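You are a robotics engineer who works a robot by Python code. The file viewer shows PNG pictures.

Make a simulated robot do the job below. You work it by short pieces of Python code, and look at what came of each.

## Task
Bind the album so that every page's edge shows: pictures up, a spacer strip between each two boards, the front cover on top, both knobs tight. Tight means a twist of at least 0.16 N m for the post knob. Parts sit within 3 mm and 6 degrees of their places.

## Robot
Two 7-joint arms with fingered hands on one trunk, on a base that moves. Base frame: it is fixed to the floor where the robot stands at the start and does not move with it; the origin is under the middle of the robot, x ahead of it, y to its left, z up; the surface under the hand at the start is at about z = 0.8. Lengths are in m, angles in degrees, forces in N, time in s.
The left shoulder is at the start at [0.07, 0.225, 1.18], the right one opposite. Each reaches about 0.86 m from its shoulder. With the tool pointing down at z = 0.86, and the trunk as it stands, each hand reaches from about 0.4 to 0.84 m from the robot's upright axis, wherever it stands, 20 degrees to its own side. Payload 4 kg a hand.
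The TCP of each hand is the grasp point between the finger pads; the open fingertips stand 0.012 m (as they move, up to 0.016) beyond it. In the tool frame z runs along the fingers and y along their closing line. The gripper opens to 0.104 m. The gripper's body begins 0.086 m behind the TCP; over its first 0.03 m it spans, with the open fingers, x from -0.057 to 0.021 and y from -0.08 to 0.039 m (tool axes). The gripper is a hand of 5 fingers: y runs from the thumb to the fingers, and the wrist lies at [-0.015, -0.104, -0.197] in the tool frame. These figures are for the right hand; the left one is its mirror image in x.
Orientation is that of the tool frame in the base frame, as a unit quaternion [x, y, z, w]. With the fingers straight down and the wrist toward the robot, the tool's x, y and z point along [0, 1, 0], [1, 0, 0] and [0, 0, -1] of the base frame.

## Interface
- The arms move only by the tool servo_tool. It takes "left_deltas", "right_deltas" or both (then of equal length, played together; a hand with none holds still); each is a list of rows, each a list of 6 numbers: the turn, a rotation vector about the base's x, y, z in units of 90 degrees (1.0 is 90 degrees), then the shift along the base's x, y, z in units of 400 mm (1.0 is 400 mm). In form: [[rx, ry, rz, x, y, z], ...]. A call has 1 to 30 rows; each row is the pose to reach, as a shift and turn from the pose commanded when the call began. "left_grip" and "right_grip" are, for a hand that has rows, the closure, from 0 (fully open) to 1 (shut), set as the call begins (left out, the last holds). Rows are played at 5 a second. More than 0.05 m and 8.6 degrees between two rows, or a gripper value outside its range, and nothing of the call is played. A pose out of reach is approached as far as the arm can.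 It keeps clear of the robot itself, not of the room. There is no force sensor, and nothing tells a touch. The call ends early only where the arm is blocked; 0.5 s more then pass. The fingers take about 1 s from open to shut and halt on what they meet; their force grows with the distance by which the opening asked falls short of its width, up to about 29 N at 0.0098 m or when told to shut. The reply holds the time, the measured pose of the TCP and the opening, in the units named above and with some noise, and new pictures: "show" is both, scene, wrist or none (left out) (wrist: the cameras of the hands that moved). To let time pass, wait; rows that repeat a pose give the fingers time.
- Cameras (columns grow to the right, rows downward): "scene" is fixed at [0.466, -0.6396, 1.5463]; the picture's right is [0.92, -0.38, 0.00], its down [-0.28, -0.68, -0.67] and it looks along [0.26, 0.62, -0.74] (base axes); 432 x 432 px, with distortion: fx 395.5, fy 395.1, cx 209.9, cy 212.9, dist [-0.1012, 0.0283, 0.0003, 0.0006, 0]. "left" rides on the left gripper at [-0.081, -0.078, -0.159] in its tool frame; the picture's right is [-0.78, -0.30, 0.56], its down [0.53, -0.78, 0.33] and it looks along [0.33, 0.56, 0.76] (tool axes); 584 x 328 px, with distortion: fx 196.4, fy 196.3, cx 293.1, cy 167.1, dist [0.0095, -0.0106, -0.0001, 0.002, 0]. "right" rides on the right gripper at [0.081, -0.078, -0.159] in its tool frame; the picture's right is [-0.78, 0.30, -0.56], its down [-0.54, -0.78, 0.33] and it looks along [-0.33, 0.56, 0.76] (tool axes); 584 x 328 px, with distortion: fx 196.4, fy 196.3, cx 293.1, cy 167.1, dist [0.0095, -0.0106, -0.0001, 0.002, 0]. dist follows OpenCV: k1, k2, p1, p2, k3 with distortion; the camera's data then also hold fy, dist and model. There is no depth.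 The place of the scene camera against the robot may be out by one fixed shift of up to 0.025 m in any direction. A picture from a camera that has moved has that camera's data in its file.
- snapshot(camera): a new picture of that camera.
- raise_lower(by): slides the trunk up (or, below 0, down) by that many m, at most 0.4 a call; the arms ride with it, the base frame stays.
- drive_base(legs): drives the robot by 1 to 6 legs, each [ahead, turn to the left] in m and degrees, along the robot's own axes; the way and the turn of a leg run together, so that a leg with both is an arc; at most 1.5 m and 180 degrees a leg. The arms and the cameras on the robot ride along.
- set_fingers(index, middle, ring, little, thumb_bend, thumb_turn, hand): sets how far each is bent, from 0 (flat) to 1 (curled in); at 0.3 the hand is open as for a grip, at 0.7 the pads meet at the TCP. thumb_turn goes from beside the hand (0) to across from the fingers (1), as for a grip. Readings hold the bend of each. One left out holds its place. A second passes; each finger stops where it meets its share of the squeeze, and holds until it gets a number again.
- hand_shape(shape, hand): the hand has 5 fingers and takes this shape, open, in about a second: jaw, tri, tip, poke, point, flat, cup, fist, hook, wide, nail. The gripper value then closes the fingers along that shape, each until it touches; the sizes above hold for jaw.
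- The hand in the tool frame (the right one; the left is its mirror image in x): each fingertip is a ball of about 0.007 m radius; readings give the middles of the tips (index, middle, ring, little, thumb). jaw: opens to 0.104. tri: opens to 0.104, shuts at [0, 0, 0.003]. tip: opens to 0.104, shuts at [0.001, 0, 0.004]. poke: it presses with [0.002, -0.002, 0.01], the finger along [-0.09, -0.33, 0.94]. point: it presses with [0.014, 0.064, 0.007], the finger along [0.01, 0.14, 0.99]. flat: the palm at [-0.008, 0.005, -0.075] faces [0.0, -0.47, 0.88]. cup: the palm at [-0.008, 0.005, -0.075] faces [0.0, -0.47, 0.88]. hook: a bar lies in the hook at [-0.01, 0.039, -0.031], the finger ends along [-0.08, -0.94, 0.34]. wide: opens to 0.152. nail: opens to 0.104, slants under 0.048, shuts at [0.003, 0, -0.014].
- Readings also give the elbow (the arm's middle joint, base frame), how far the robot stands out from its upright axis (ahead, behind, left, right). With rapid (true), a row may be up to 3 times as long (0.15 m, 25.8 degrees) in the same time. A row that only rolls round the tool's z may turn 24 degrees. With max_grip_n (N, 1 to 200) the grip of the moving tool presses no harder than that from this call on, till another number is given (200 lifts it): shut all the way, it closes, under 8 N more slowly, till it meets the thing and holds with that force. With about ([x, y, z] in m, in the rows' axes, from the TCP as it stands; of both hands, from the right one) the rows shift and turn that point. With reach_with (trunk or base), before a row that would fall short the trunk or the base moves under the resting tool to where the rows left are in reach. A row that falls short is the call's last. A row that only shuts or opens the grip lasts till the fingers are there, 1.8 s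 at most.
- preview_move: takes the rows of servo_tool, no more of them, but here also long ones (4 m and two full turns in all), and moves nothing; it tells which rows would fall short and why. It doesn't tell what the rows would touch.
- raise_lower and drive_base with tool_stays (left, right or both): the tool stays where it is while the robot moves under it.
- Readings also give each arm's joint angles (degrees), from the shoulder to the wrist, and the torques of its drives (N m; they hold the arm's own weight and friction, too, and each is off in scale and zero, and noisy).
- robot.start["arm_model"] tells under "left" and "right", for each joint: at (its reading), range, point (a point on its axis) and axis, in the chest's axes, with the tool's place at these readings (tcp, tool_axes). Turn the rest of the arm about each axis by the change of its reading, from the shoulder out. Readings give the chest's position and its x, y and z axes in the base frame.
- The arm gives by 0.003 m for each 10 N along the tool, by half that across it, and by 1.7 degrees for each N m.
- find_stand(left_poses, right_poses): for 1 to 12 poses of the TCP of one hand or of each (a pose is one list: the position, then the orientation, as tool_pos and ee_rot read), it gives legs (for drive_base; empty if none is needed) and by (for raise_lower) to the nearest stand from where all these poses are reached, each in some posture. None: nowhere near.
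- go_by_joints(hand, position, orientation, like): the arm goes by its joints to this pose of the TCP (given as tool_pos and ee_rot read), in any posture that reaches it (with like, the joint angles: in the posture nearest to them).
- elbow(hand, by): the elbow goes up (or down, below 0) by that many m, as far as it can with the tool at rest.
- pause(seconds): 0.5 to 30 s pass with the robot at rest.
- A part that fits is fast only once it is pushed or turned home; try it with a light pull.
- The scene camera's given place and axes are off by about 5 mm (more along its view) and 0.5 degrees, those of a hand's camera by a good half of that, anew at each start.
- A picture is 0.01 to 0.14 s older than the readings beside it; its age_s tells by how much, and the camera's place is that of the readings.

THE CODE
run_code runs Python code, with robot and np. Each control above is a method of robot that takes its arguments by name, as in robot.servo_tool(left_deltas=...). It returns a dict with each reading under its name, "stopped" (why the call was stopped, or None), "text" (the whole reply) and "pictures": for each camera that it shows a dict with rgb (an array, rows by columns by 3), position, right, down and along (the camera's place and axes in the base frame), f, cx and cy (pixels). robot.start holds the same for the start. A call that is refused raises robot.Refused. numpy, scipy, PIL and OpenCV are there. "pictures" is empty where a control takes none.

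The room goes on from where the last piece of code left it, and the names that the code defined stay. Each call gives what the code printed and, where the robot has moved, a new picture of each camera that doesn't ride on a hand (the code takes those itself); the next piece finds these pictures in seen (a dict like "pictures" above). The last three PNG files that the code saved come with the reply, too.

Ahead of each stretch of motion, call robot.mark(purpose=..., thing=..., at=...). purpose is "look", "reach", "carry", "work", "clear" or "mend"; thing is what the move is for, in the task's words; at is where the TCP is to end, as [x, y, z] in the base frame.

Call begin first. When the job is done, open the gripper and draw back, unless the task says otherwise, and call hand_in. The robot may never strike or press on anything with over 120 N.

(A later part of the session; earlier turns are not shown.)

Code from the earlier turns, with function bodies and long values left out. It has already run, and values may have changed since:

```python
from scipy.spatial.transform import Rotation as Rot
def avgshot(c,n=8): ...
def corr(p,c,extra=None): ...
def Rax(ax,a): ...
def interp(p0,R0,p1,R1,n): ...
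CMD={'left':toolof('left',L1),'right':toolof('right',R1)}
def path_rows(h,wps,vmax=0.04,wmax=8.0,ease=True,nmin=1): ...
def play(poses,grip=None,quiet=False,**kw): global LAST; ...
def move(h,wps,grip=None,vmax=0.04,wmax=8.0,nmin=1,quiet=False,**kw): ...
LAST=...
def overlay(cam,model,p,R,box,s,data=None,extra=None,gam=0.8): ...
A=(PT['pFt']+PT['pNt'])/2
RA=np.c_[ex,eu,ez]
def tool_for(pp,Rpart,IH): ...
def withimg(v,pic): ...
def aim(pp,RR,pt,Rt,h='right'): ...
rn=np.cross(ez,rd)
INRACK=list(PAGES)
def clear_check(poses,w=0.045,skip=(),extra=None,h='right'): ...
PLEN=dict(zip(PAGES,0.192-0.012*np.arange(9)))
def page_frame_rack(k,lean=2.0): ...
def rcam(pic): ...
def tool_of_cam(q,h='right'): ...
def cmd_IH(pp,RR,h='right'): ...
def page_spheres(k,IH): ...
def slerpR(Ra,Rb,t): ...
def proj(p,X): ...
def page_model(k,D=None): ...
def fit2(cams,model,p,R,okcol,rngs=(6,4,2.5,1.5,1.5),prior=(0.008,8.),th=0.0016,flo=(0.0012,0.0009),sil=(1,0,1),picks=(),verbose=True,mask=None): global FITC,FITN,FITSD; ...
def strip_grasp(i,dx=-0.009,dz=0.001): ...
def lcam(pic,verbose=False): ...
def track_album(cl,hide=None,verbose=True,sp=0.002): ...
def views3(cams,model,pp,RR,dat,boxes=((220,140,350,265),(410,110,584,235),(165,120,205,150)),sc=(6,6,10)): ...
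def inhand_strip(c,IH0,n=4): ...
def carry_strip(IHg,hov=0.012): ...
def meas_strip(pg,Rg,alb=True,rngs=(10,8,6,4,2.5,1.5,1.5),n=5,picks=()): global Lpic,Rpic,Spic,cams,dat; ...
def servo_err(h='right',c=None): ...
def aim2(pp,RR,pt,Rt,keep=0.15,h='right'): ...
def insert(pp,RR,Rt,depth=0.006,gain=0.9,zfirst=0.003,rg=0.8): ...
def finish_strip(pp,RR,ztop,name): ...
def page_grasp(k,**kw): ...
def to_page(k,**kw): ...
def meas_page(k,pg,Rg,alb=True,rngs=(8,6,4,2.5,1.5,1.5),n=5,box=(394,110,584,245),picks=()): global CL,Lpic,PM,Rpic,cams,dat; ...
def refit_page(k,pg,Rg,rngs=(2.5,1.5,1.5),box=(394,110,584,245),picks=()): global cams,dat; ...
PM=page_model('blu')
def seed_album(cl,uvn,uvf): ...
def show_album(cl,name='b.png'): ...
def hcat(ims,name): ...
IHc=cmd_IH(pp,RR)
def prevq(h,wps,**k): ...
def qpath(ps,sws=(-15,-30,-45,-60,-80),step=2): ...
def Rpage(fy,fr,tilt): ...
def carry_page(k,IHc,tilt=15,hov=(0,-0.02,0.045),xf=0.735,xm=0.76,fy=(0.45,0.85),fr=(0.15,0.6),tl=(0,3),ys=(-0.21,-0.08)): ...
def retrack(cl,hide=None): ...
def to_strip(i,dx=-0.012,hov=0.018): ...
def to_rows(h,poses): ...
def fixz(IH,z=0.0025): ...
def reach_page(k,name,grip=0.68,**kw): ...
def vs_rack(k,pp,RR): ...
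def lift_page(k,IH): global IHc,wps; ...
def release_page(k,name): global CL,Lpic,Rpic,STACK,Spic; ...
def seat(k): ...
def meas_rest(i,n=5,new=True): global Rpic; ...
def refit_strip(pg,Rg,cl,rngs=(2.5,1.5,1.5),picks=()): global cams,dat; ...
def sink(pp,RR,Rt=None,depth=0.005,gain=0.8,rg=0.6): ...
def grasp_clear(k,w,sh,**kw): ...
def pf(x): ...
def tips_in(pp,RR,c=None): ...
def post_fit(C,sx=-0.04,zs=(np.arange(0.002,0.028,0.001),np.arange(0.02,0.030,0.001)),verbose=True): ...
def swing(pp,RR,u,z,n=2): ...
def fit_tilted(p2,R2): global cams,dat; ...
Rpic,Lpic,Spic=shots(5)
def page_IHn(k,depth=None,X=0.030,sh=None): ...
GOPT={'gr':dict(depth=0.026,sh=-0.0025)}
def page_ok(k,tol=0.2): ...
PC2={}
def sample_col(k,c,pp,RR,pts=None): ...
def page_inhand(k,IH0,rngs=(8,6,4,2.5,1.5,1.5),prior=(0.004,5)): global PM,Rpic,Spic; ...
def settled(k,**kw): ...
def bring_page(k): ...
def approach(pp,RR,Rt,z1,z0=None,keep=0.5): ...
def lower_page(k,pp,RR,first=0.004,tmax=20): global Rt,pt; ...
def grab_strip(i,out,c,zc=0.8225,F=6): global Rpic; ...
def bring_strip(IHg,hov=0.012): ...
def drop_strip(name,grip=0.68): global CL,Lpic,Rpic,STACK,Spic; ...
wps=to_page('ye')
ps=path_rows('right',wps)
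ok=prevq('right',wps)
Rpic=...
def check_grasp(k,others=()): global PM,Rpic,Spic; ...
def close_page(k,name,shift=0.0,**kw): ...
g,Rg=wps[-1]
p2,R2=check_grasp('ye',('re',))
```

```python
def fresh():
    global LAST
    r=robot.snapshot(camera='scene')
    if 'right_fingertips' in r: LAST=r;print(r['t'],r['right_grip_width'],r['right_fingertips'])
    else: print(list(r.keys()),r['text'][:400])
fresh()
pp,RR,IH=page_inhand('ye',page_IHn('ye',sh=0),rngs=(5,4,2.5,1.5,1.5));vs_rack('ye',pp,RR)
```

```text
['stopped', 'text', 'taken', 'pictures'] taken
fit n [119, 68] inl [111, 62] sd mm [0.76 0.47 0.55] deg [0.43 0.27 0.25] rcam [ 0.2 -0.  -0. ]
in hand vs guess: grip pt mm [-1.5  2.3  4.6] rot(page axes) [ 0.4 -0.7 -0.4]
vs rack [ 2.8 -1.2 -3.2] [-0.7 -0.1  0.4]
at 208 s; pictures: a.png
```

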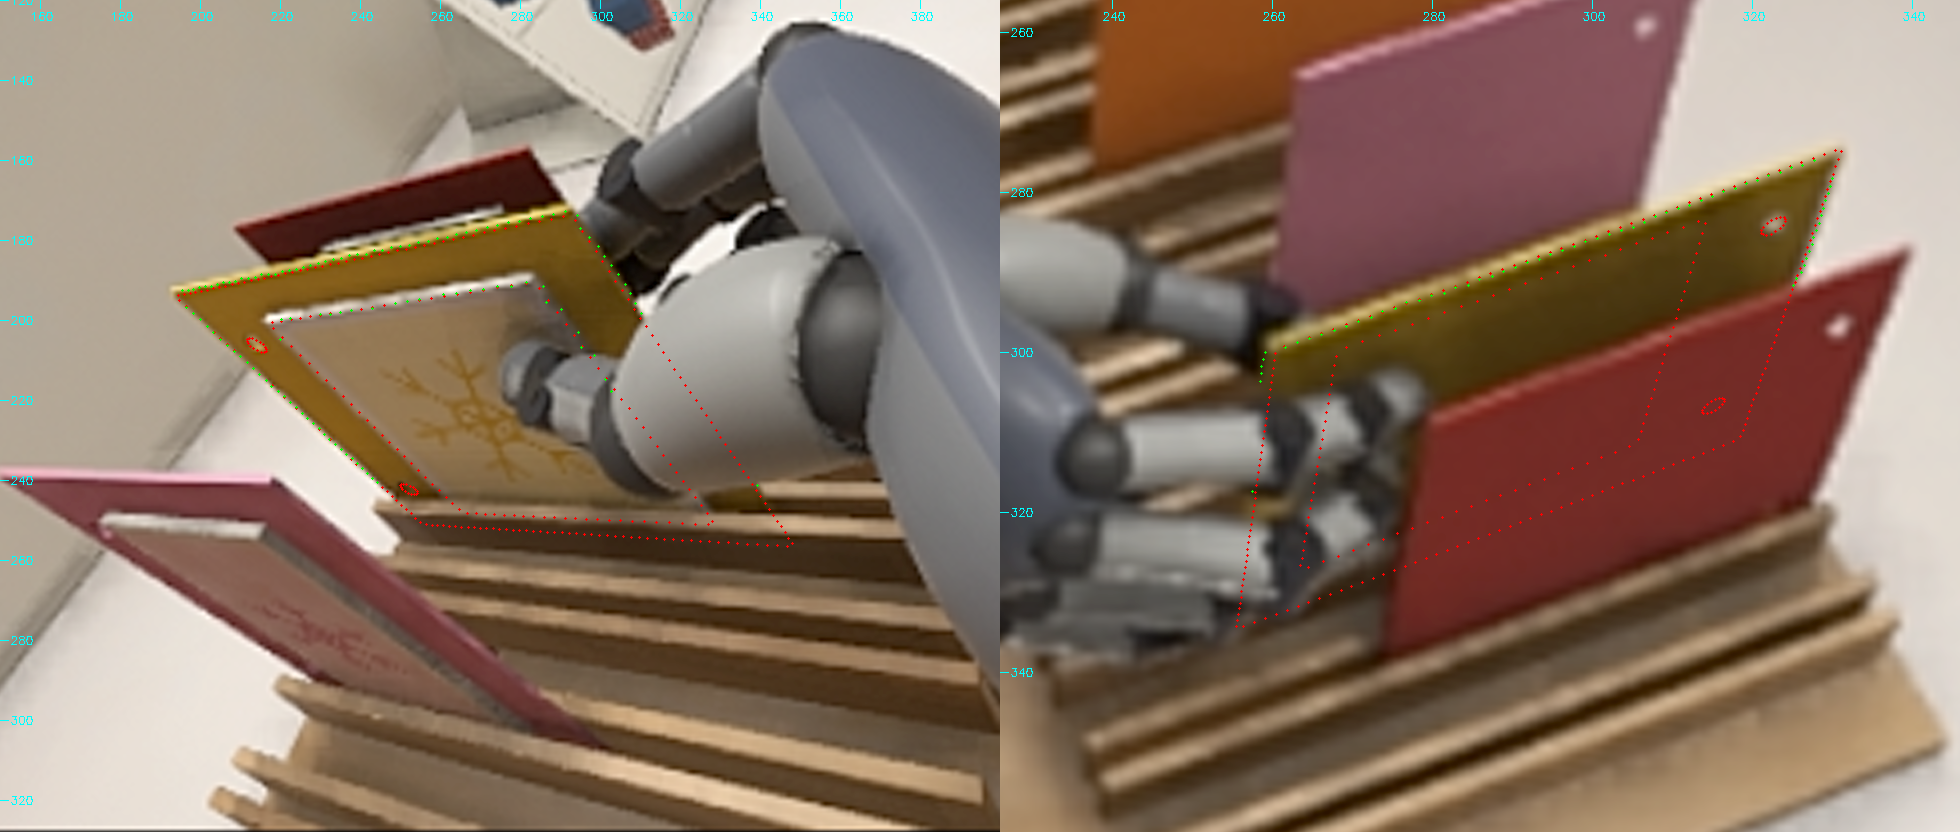

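```python
r=play({'right':[CMD['right']]},{'right':1.0},max_grip_n=20);print(r['right_fingertips'])
pp,RR,IH=page_inhand('ye',page_IHn('ye',sh=0),rngs=(5,4,2.5,1.5,1.5));vs_rack('ye',pp,RR)
```

```text
t 208.3 stopped=None
 right p=[ 0.7188 -0.3553  0.904 ] dp=[-0.1  0.2  0.3] dR=[0.09 0.03 0.03] w=0.0000 q=[-6.7, 40.9, -14.2, 115.0, -44.8, -86.6, 154.0] elbow=[0.2924, -0.4041, 0.9266]
[[0.007, 0.0066, 0.0051], [-0.0117, 0.0047, 0.0024], [-0.0277, 0.0018, 0.0011], [-0.0431, 0.0023, -0.0124], [0.0009, -0.0094, 0.003]]
fit n [117, 67] inl [111, 61] sd mm [0.76 0.47 0.55] deg [0.43 0.27 0.25] rcam [ 0.2  0.  -0. ]
in hand vs guess: grip pt mm [-0.9  2.5  4.9] rot(page axes) [ 0.1 -0.6 -0.9]
vs rack [ 3.4 -1.5 -1.9] [-0.6 -0.7  0.3]
at 208 s; pictures: scene, a.png
```

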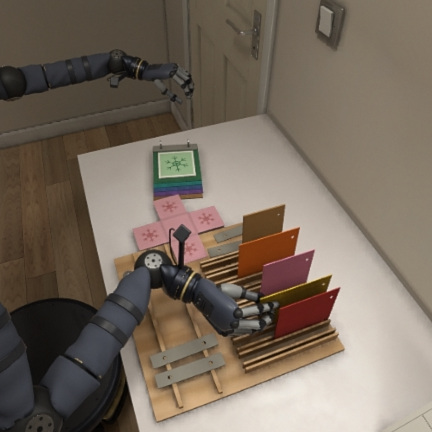

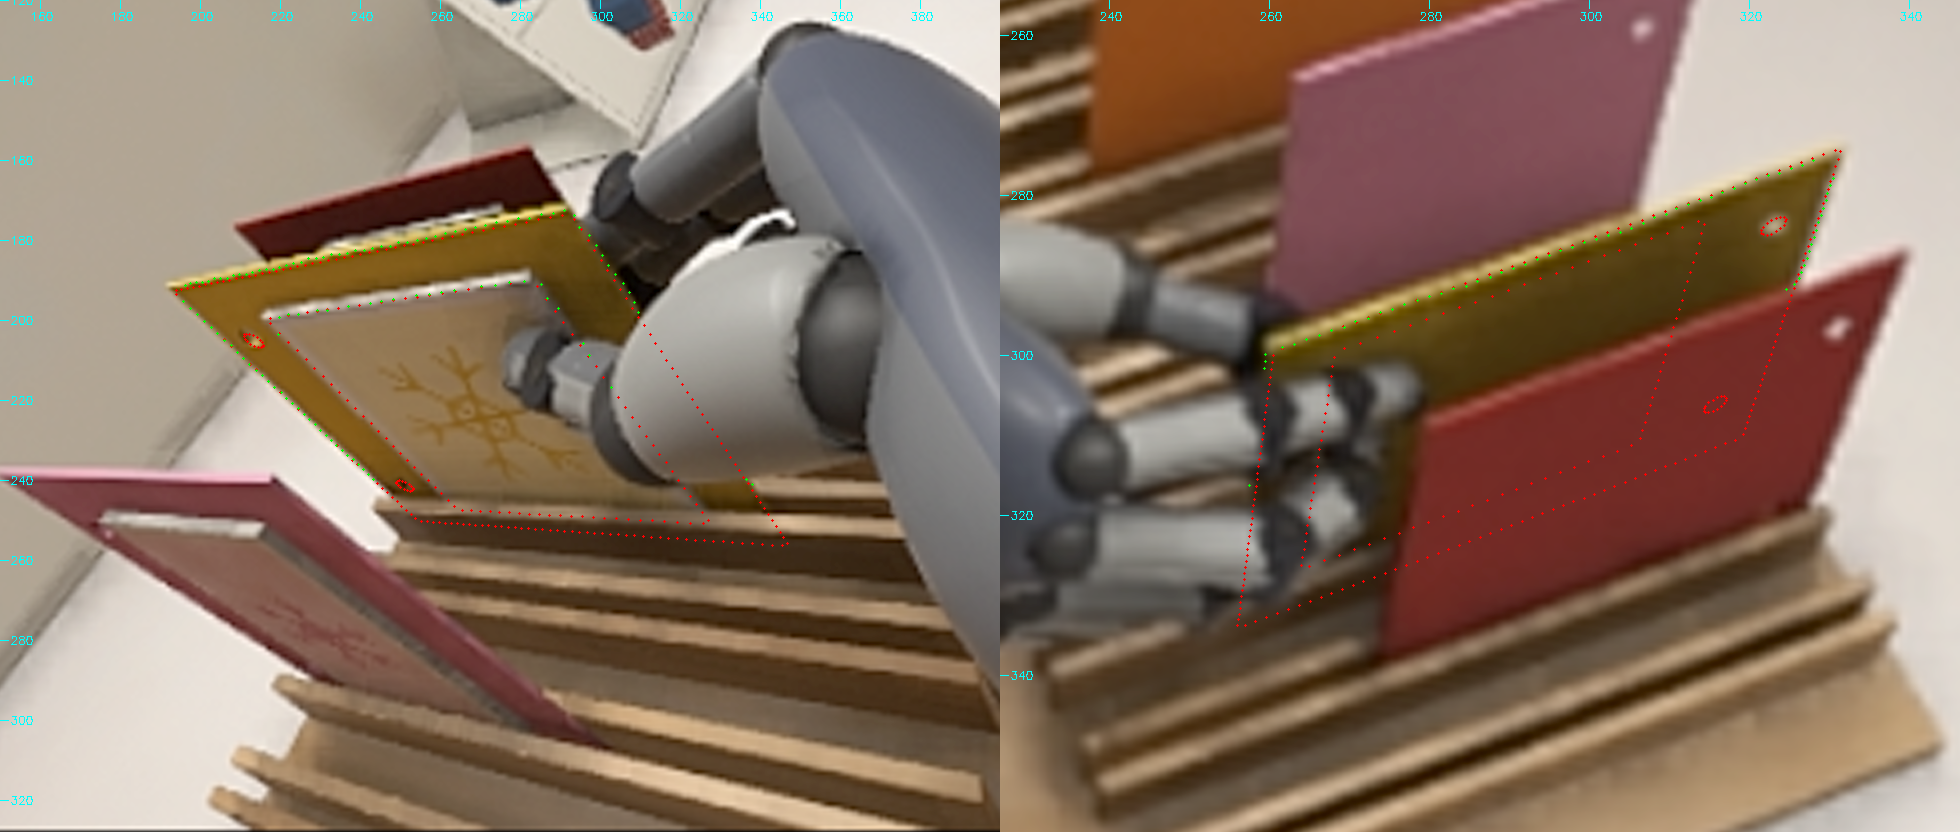

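```python
def lift_page(k,IH,hold=0):
    global IHc,wps
    p,R=CMD['right'];r=play({'right':[(p,R)]*hold+path_rows('right',[(p+[0,0,0.035],R)],vmax=0.012)});print(r['right_fingertips'])
    pp,RR,IH=page_inhand(k,IH);vs_rack(k,pp,RR)
    IHc=cmd_IH(pp,RR)
    if k in INRACK: INRACK.remove(k)
    wps=carry_page(k,IHc);ps=path_rows('right',wps)
    clear_check(ps,0.002);clear_check(ps,0,extra=page_spheres(k,IHc));print(prevq('right',wps))
    return pp,RR,IH
pp,RR,IH=lift_page('ye',settled('ye',sh=0),hold=1)
```

```text
t 209.8 stopped=None
 right p=[ 0.7194 -0.3546  0.9396] dp=[0.5 0.9 0.9] dR=[0.09 0.03 0.03] w=0.0000 q=[-5.4, 42.7, -12.4, 119.7, -41.7, -89.4, 149.3] elbow=[0.3013, -0.4108, 0.9325]
[[0.007, 0.0066, 0.0051], [-0.0114, 0.0032, 0.0018], [-0.028, 0.0011, 0.0003], [-0.0431, 0.0023, -0.0124], [0.0009, -0.0094, 0.003]]
fit n [150, 77] inl [108, 38] sd mm [0.66 0.43 0.54] deg [0.27 0.23 0.21] rcam [ 0.1 -0.1  0.2]
in hand vs guess: grip pt mm [0.3 0.8 2.4] rot(page axes) [-1.9 -1.  -0.1]
vs rack [ 0.5 -4.8 29.8] [ 3.2  1.5 -4.4]
clear {'re': (0.007, 0), 'cov': (0.036, 12)}
clear {'or': (0.021, 5), 're': (0.02, 0), 'pi': (0.023, 4), 'cov': (0.022, 6), 'slots': (0.025, 0)}
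(True, 20, 'every row is in reach')
at 210 s; pictures: scene, a.png
```

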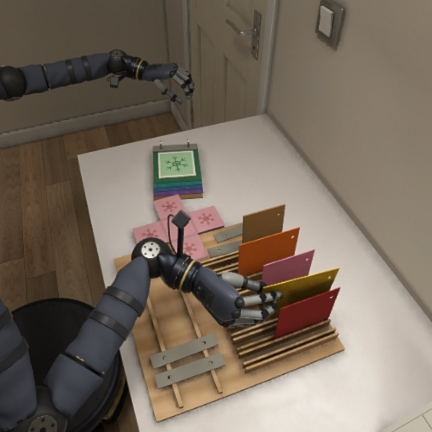

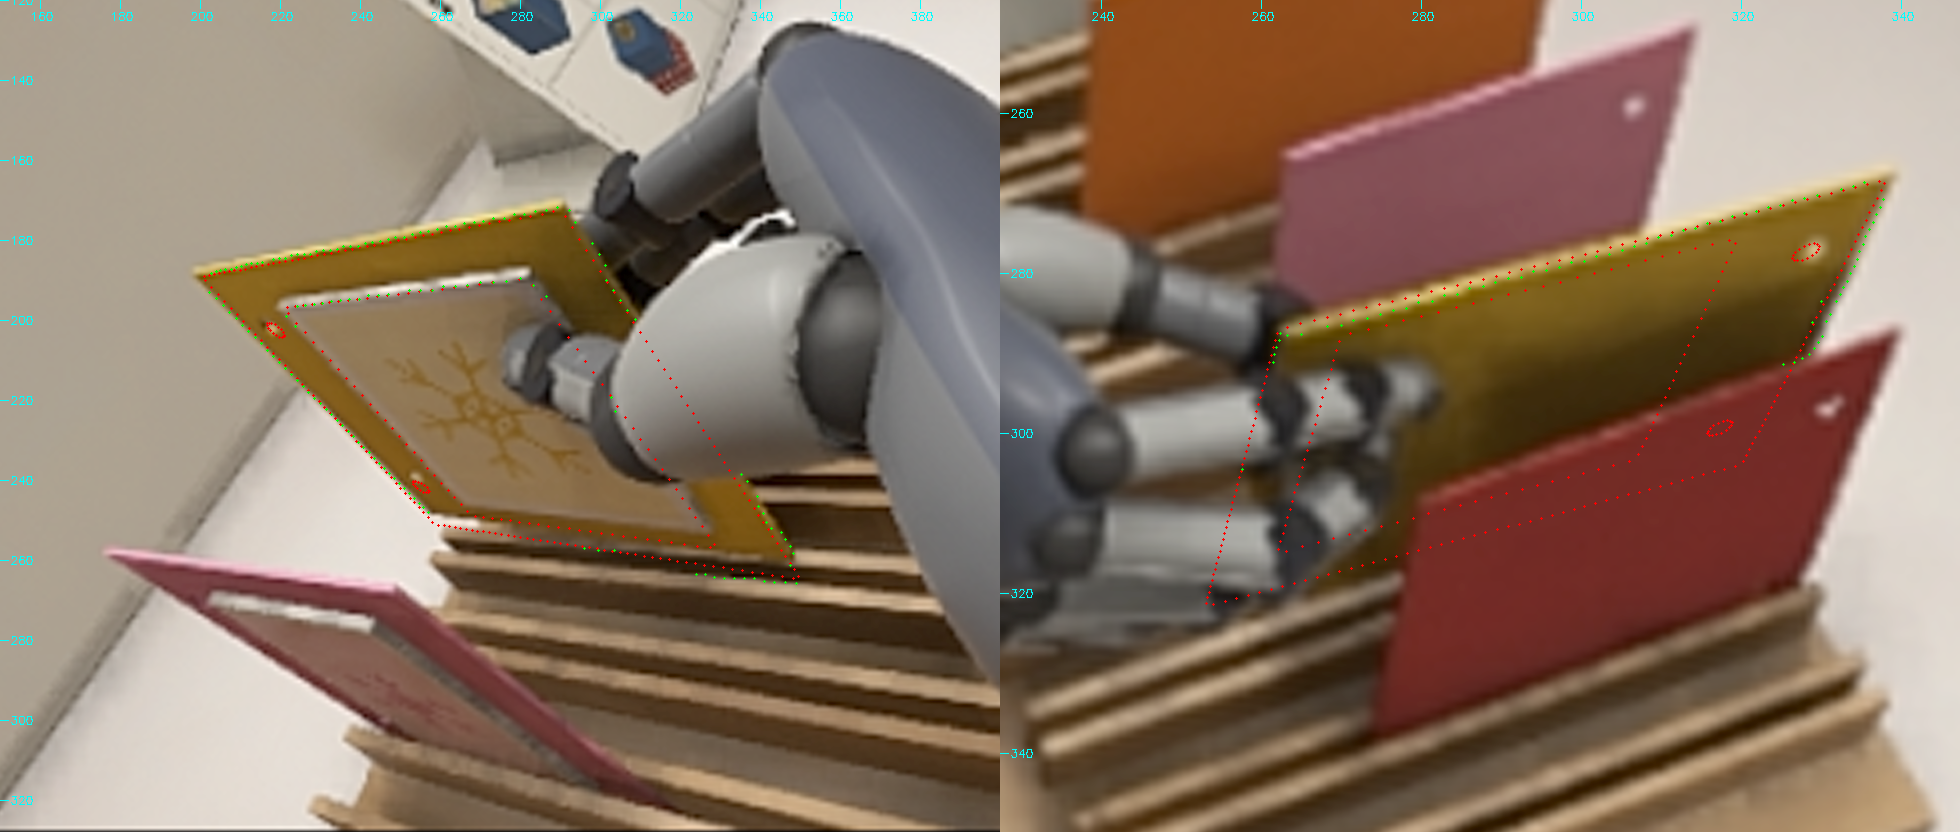

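```python
pp,RR=bring_page('ye')
```

```text
t 214.3 stopped=None
 right p=[0.7285 0.1143 0.9139] dp=[-2.1  1.9 -3.1] dR=[ 0.05 -0.14 -0.05] w=0.0000 q=[41.6, 17.9, -32.0, 90.0, 57.4, -88.0, 134.4] elbow=[0.4941, -0.2358, 0.9543]
[[0.0038, 0.0068, 0.0049], [-0.0114, 0.0032, 0.0018], [-0.028, 0.0011, 0.0003], [-0.0431, 0.0023, -0.0124], [-0.0008, -0.0082, 0.0031]]
fit n [231, 164] inl [219, 151] sd mm [0.21 0.42 0.25] deg [0.09 0.09 0.1 ] rcam [-1.   0.1 -0.4]
near hole [  0.42 -18.41  34.59] far hole [  0.37 -19.36  37.14] rot deg (about ex,u,z) [-15.92  -1.72  -0.94]
at 214 s; pictures: scene, a.png
```

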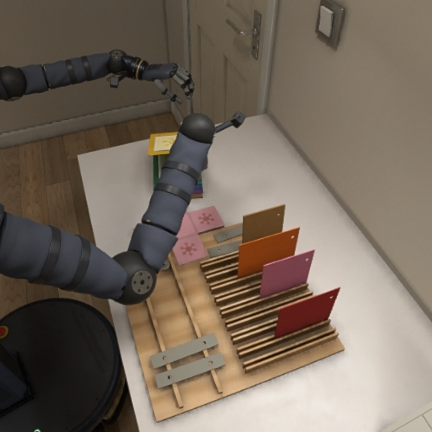

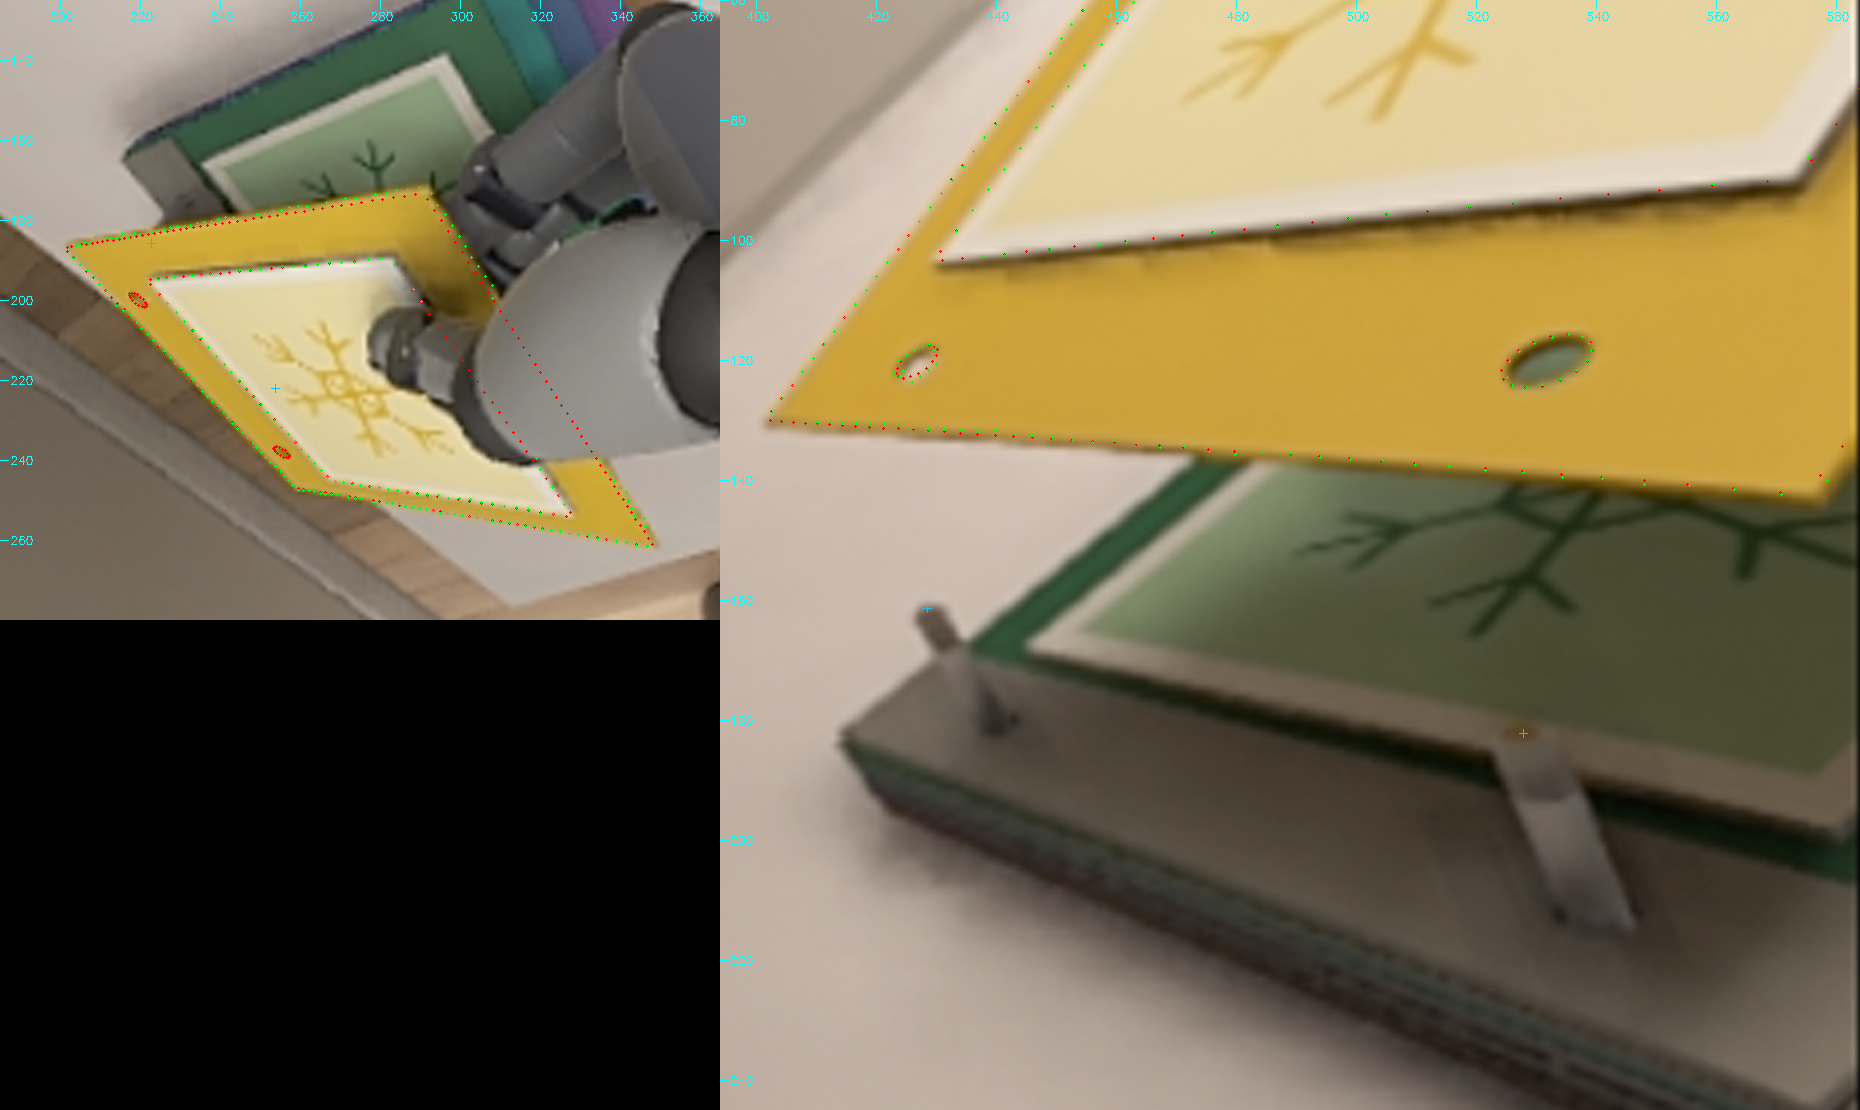

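```python
Rt=RA@Rax([1,0,0],-13)
r=approach(pp,RR,Rt,0.0065,0.015,keep=0.3);print(r['right_fingertips'])
pp,RR=meas_page('ye',A+[0,0,0.0065],Rt,alb=False)
```

```text
servo err [-2.3  1.6 -2.8]
(0.01999264985569136, 'layer4', 6, 0)
t 215.7 stopped=None
 right p=[0.735  0.1313 0.8775] dp=[-1.1  1.4 -1.7] dR=[-0.31 -0.06  0.16] w=0.0000 q=[39.4, 15.3, -32.1, 83.2, 57.6, -81.8, 128.7] elbow=[0.4831, -0.2247, 0.9422]
[[0.0038, 0.0068, 0.0049], [-0.0114, 0.0032, 0.0018], [-0.028, 0.0011, 0.0003], [-0.0431, 0.0023, -0.0124], [-0.0008, -0.0082, 0.0031]]
fit n [234, 170] inl [219, 156] sd mm [0.24 0.36 0.3 ] deg [0.1  0.1  0.09] rcam [-0.4  0.3  0.1]
near hole [0.07 0.72 5.57] far hole [0.07 0.52 5.34] rot deg (about ex,u,z) [-13.38   0.18  -0.12]
at 216 s; pictures: scene, a.png
```

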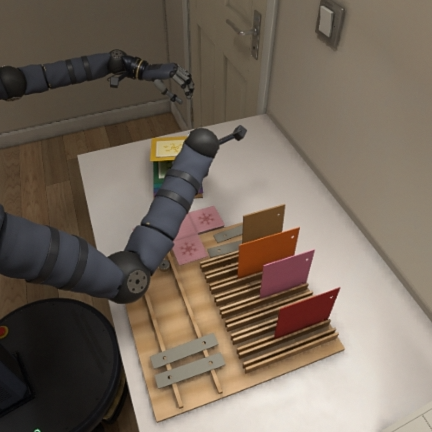

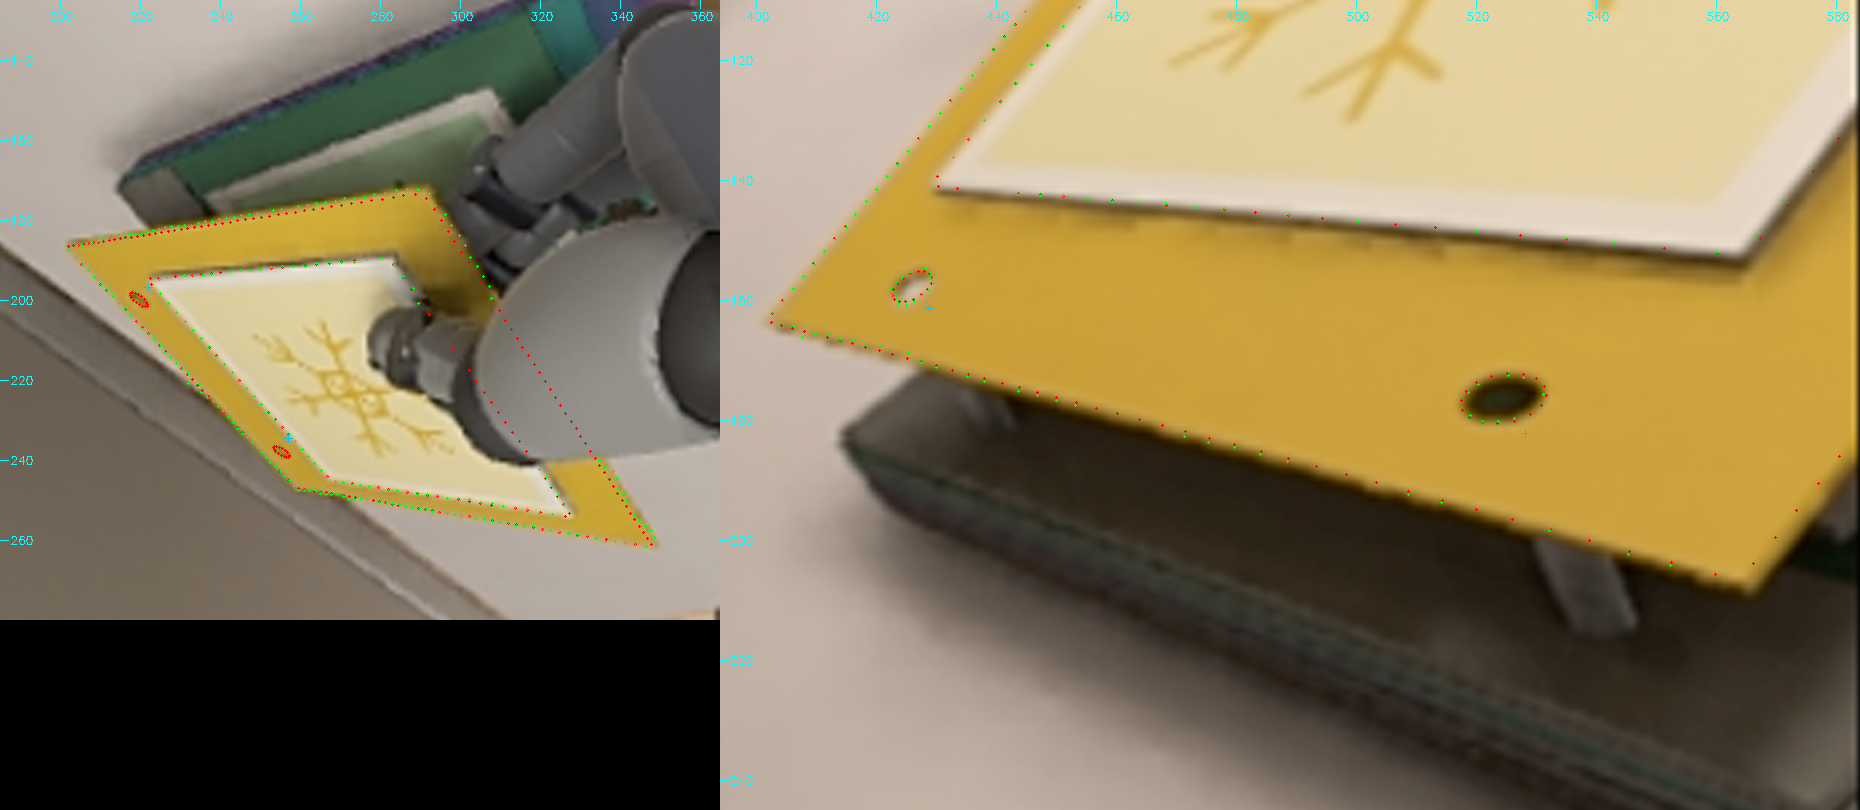

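```python
def sink_page(k,pp,RR,z=-0.0035,gain=0.7):
    pt=np.r_[(pp+(A-pp)*gain)[:2],A[2]+z];tl=np.degrees(Rot.from_matrix(RA.T@RR).as_rotvec())[0];Rt=slerpR(RR,RA@Rax([1,0,0],tl),0.6)
    t=aim(pp,RR,pt,Rt);p,R=CMD['right'];a=(np.r_[t[0][:2],p[2]-min(0.002,max(0,pp[2]-A[2]-0.003))],t[1])
    r=play({'right':[a]+interp(*a,*t,2)});print(r['right_fingertips'])
    return meas_page(k,pt,Rt,alb=False)
pp,RR=sink_page('ye',pp,RR)
```

```text
t 216.5 stopped=None
 right p=[0.736  0.1308 0.8694] dp=[-0.   1.2 -0.9] dR=[-0.21  0.1  -0.01] w=0.0000 q=[38.9, 15.1, -32.2, 82.1, 57.4, -80.7, 127.7] elbow=[0.4854, -0.2211, 0.9401]
[[0.0054, 0.0061, 0.0049], [-0.0114, 0.0032, 0.0018], [-0.028, 0.0011, 0.0003], [-0.0431, 0.0023, -0.0124], [-0.0008, -0.0082, 0.0031]]
fit n [220, 166] inl [206, 139] sd mm [0.21 0.35 0.3 ] deg [0.11 0.11 0.09] rcam [-1.2  0.9  0.5]
near hole [ 0.47  0.81 -4.92] far hole [ 0.46  1.17 -3.61] rot deg (about ex,u,z) [-13.47  -0.97   0.14]
at 217 s; pictures: scene, a.png
```

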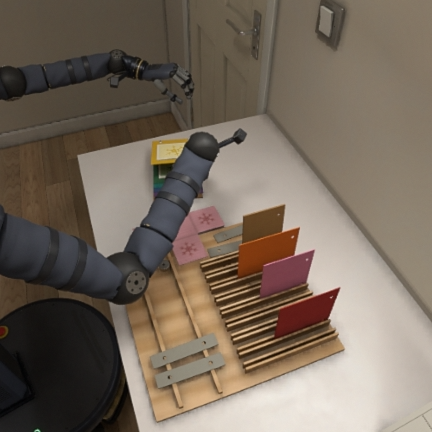

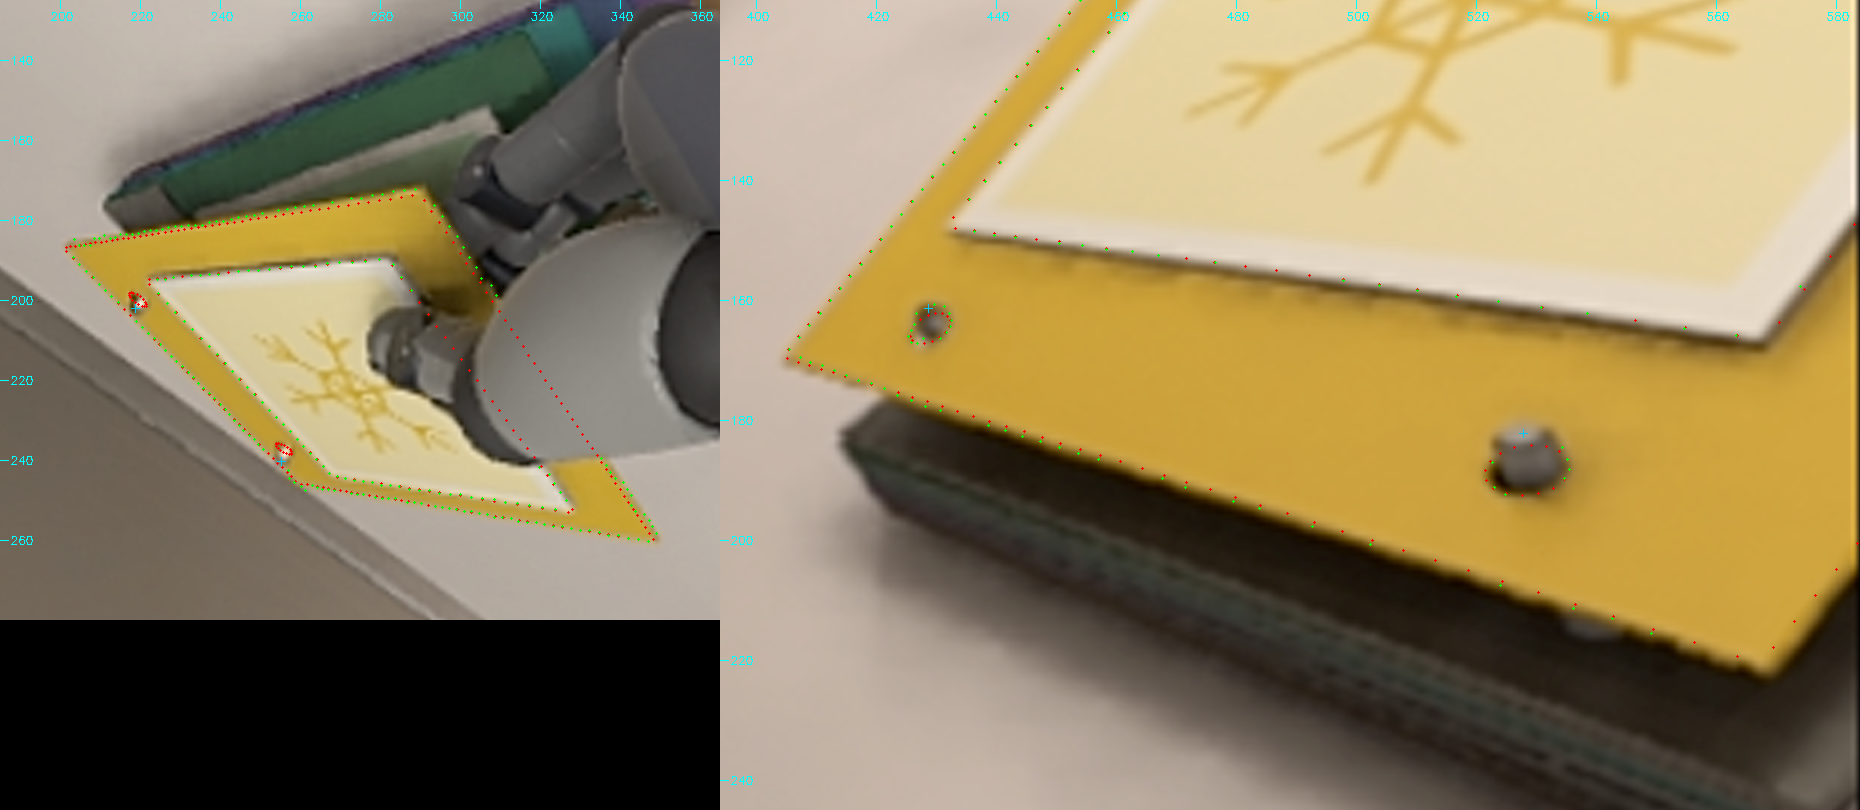

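```python
pp,RR=lower_page('ye',pp,RR,first=0.003)
zz=[(pp+RR@[s*0.04,0,0]-A)[2] for s in(-1,1)]
if max(zz)<-0.009:
    release_page('ye','yellow page');seat('ye')
    wps=to_strip(6);ps=path_rows('right',wps);print(prevq('right',wps));clear_check(ps,0.028)
```

```text
tilt 19.0 up 0 (0.004404166059745786, 'layer4', 6, 0)
t 217.8 stopped=None
 right p=[0.7355 0.1319 0.8649] dp=[-1.  -0.   0.1] dR=[-0.18  0.   -0.18] w=0.0000 q=[41.8, 13.9, -34.3, 79.9, 55.7, -85.0, 130.8] elbow=[0.4973, -0.2121, 0.9509]
[[0.0062, 0.0056, 0.0057], [-0.0114, 0.0032, 0.0018], [-0.028, 0.0011, 0.0003], [-0.0431, 0.0023, -0.0124], [0.0006, -0.0074, 0.0031]]
fit n [223, 175] inl [213, 173] sd mm [0.18 0.3  0.3 ] deg [0.11 0.11 0.08] rcam [-0.8  1.4  0.1]
near hole [  0.45   0.93 -16.62] far hole [  0.45   1.06 -15.73] rot deg (about ex,u,z) [-17.68  -0.65  -0.  ]
8 (0.0034031799455519485, 'layer3', 0, 6) (True, 4, 'every row is in reach')
t 221.3 stopped=None
 right p=[0.7192 0.0829 0.8427] dp=[-2.   0.7 -0.3] dR=[ 0.38  0.16 -0.25] w=0.0282 q=[46.3, 15.6, -39.8, 79.3, 52.3, -100.6, 137.2] elbow=[0.5111, -0.2169, 0.9676]
album mm [ 7.51 -0.41] deg -2.58 sd [0.19 0.16] {'p0-1': (-0.04, 21), 'p0+1': (-0.12, 18), 't0': (-0.05, 7), 'p1-1': (-0.04, 21), 'p1+1': (0.04, 21), 't1': (-0.22, 7), 'edge': (0.07, 48)}
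fit n [249, 181] inl [249, 171] sd mm [0.18 0.3  0.32] deg [0.1  0.1  0.08] rcam [0.6 1.  0.1]
near hole [  0.15   0.47 -25.24] far hole [  0.15   0.82 -25.09] rot deg (about ex,u,z) [-0.08 -0.11  0.25]
top 0.8225 STACK 0.8228
(True, 25, 'every row is in reach')
clear {'or': (0.035, 15), 'strips': (0.004, 24), 'table': (0.026, 0), 'card1': (0.033, 0), 'card2': (0.018, 0), 'layer0': (0.023, 0), 'layer1': (0.02, 0), 'layer2': (0.016, 0), 'layer3': (0.016, 0), 'layer4': (0.023, 0), 'layer5': (0.032, 0)}
at 221 s; pictures: scene, a.png
```

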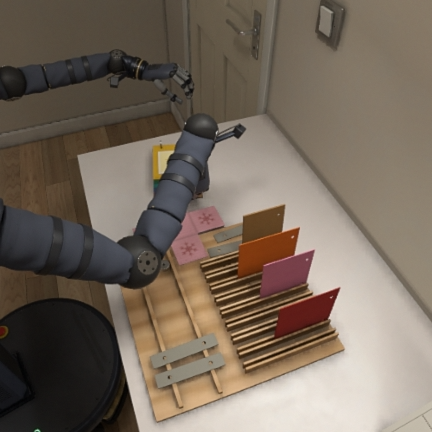

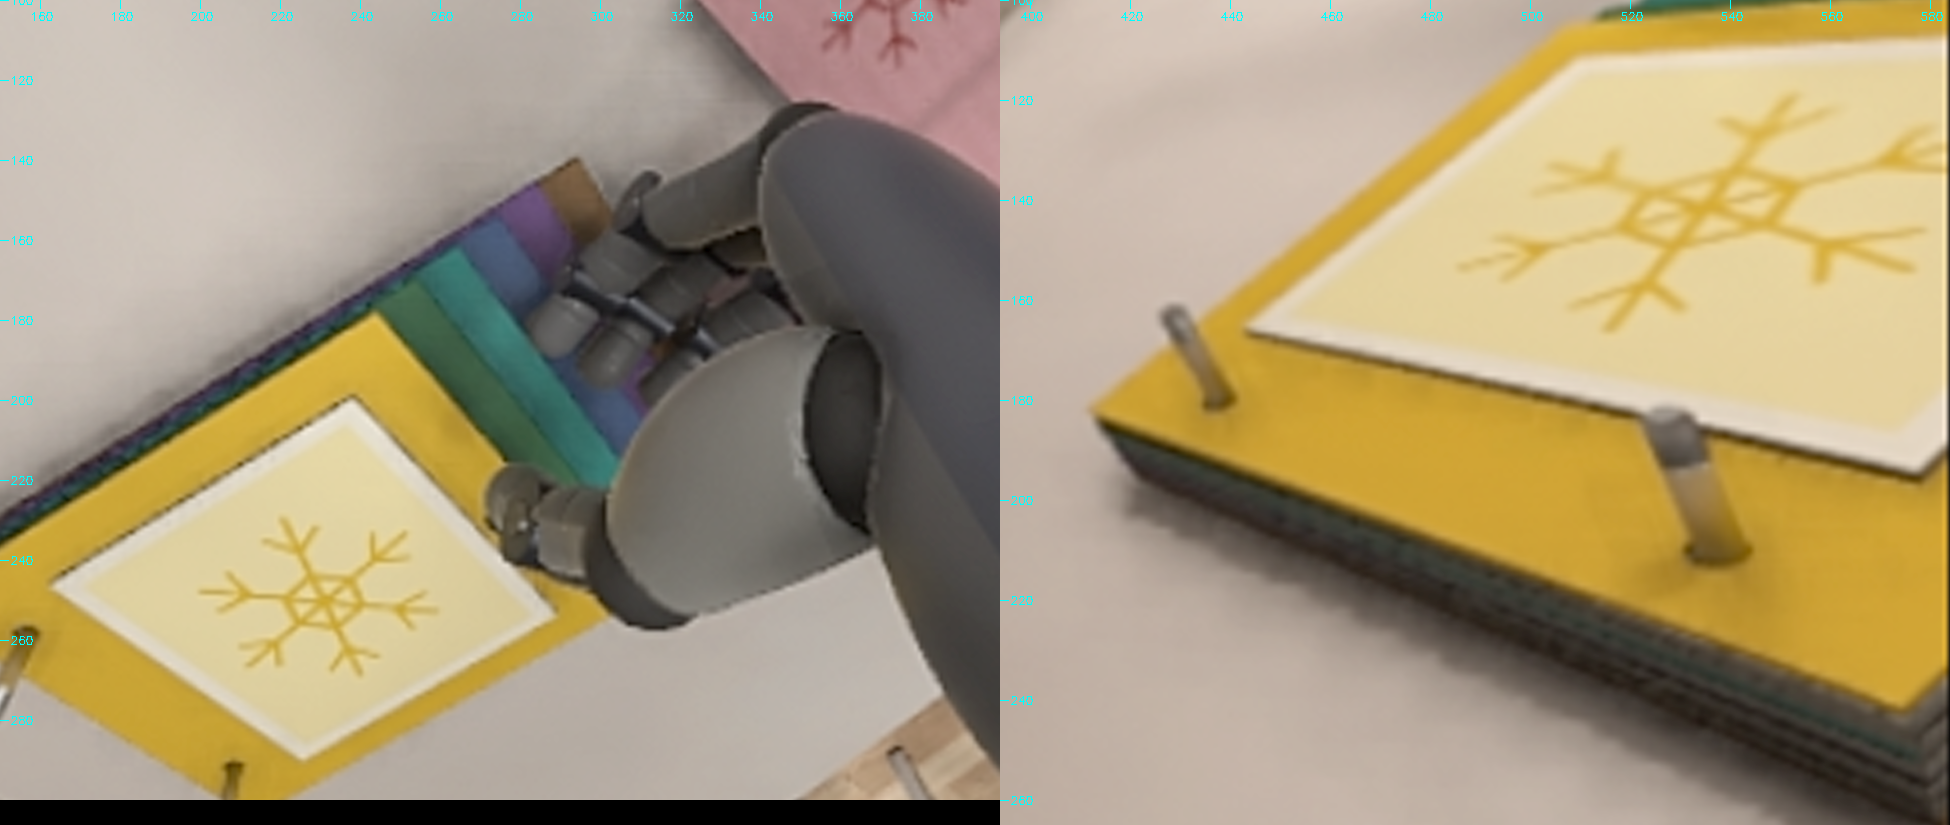

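```python
STACK=0.8226
robot.mark(purpose='reach',thing='spacer strip 6',at=strip_grasp(6,dx=-0.012)[0].tolist())
r=move('right',wps,grip=0.74)
out,c=meas_rest(6)
```

```text
t 226.7 stopped=None
 right p=[ 0.5387 -0.3401  0.8385] dp=[-1.8 -2.  -0.6] dR=[0.12 0.11 0.26] w=0.0282 q=[42.6, 99.8, -76.4, 106.8, 133.8, -50.8, -96.7] elbow=[0.307, -0.5171, 1.209]
6 inl 76 vs map [ 1.  -2.6  0. ] in tool [-12.8   0.8  19. ] yaw -1.1
7 inl 132 vs map [ 1.3 -0.7  0. ] in tool [-11.  -39.   18.8] yaw 0.8
tool - cmd [ 0.2 -3.5  0. ]
at 227 s; pictures: scene, a.png
```

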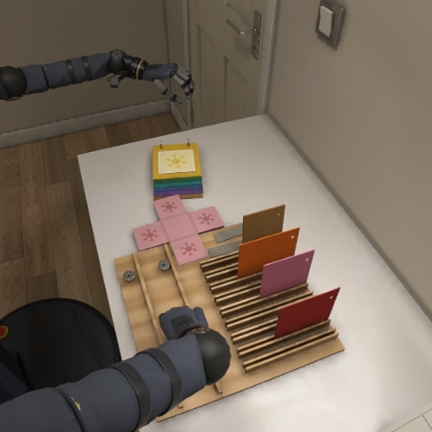

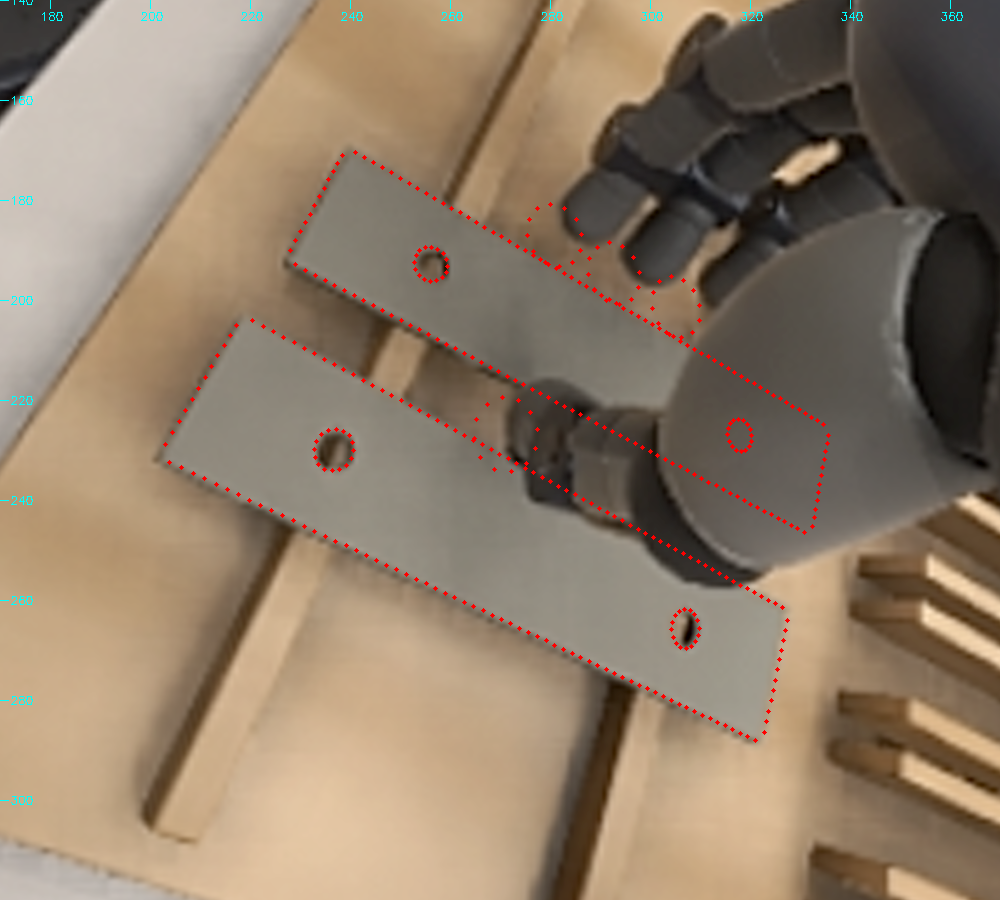

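```python
c=corr(c,np.r_[0,0,0,0,0,0]) if False else c
o2={j:(v[0]-0.0012*rn,v[1]) for j,v in out.items()}   # the servo's lag relaxes on the way down
IHg=grab_strip(6,o2,c)
```

```text
gap 14.3 shift y 1.0
before closing: inl [100] [-13.8  -0.5   1.9] zt 2.3
t 228.5 stopped=None
 right p=[ 0.5405 -0.3379  0.8228] dp=[-0.  -0.8  0.3] dR=[ 0.23 -0.    0.15] w=0.0232 q=[41.6, 98.0, -77.6, 105.8, 133.5, -48.6, -97.6] elbow=[0.3138, -0.5167, 1.2035]
[[0.0063, 0.0191, 0.004], [-0.0111, 0.0179, 0.0043], [-0.0276, 0.0161, 0.0001], [-0.0424, 0.0161, -0.0121], [0.0012, -0.0191, 0.0035]]
fit n [100] inl [83] sd mm [0.42 0.51 1.  ] deg [1.49 0.92 0.47] rcam [ 0. -0. -0.]
in hand [-14.8   1.    5.6] [-0.1 -2.  -6.6]
at 229 s; pictures: scene, a.png
```

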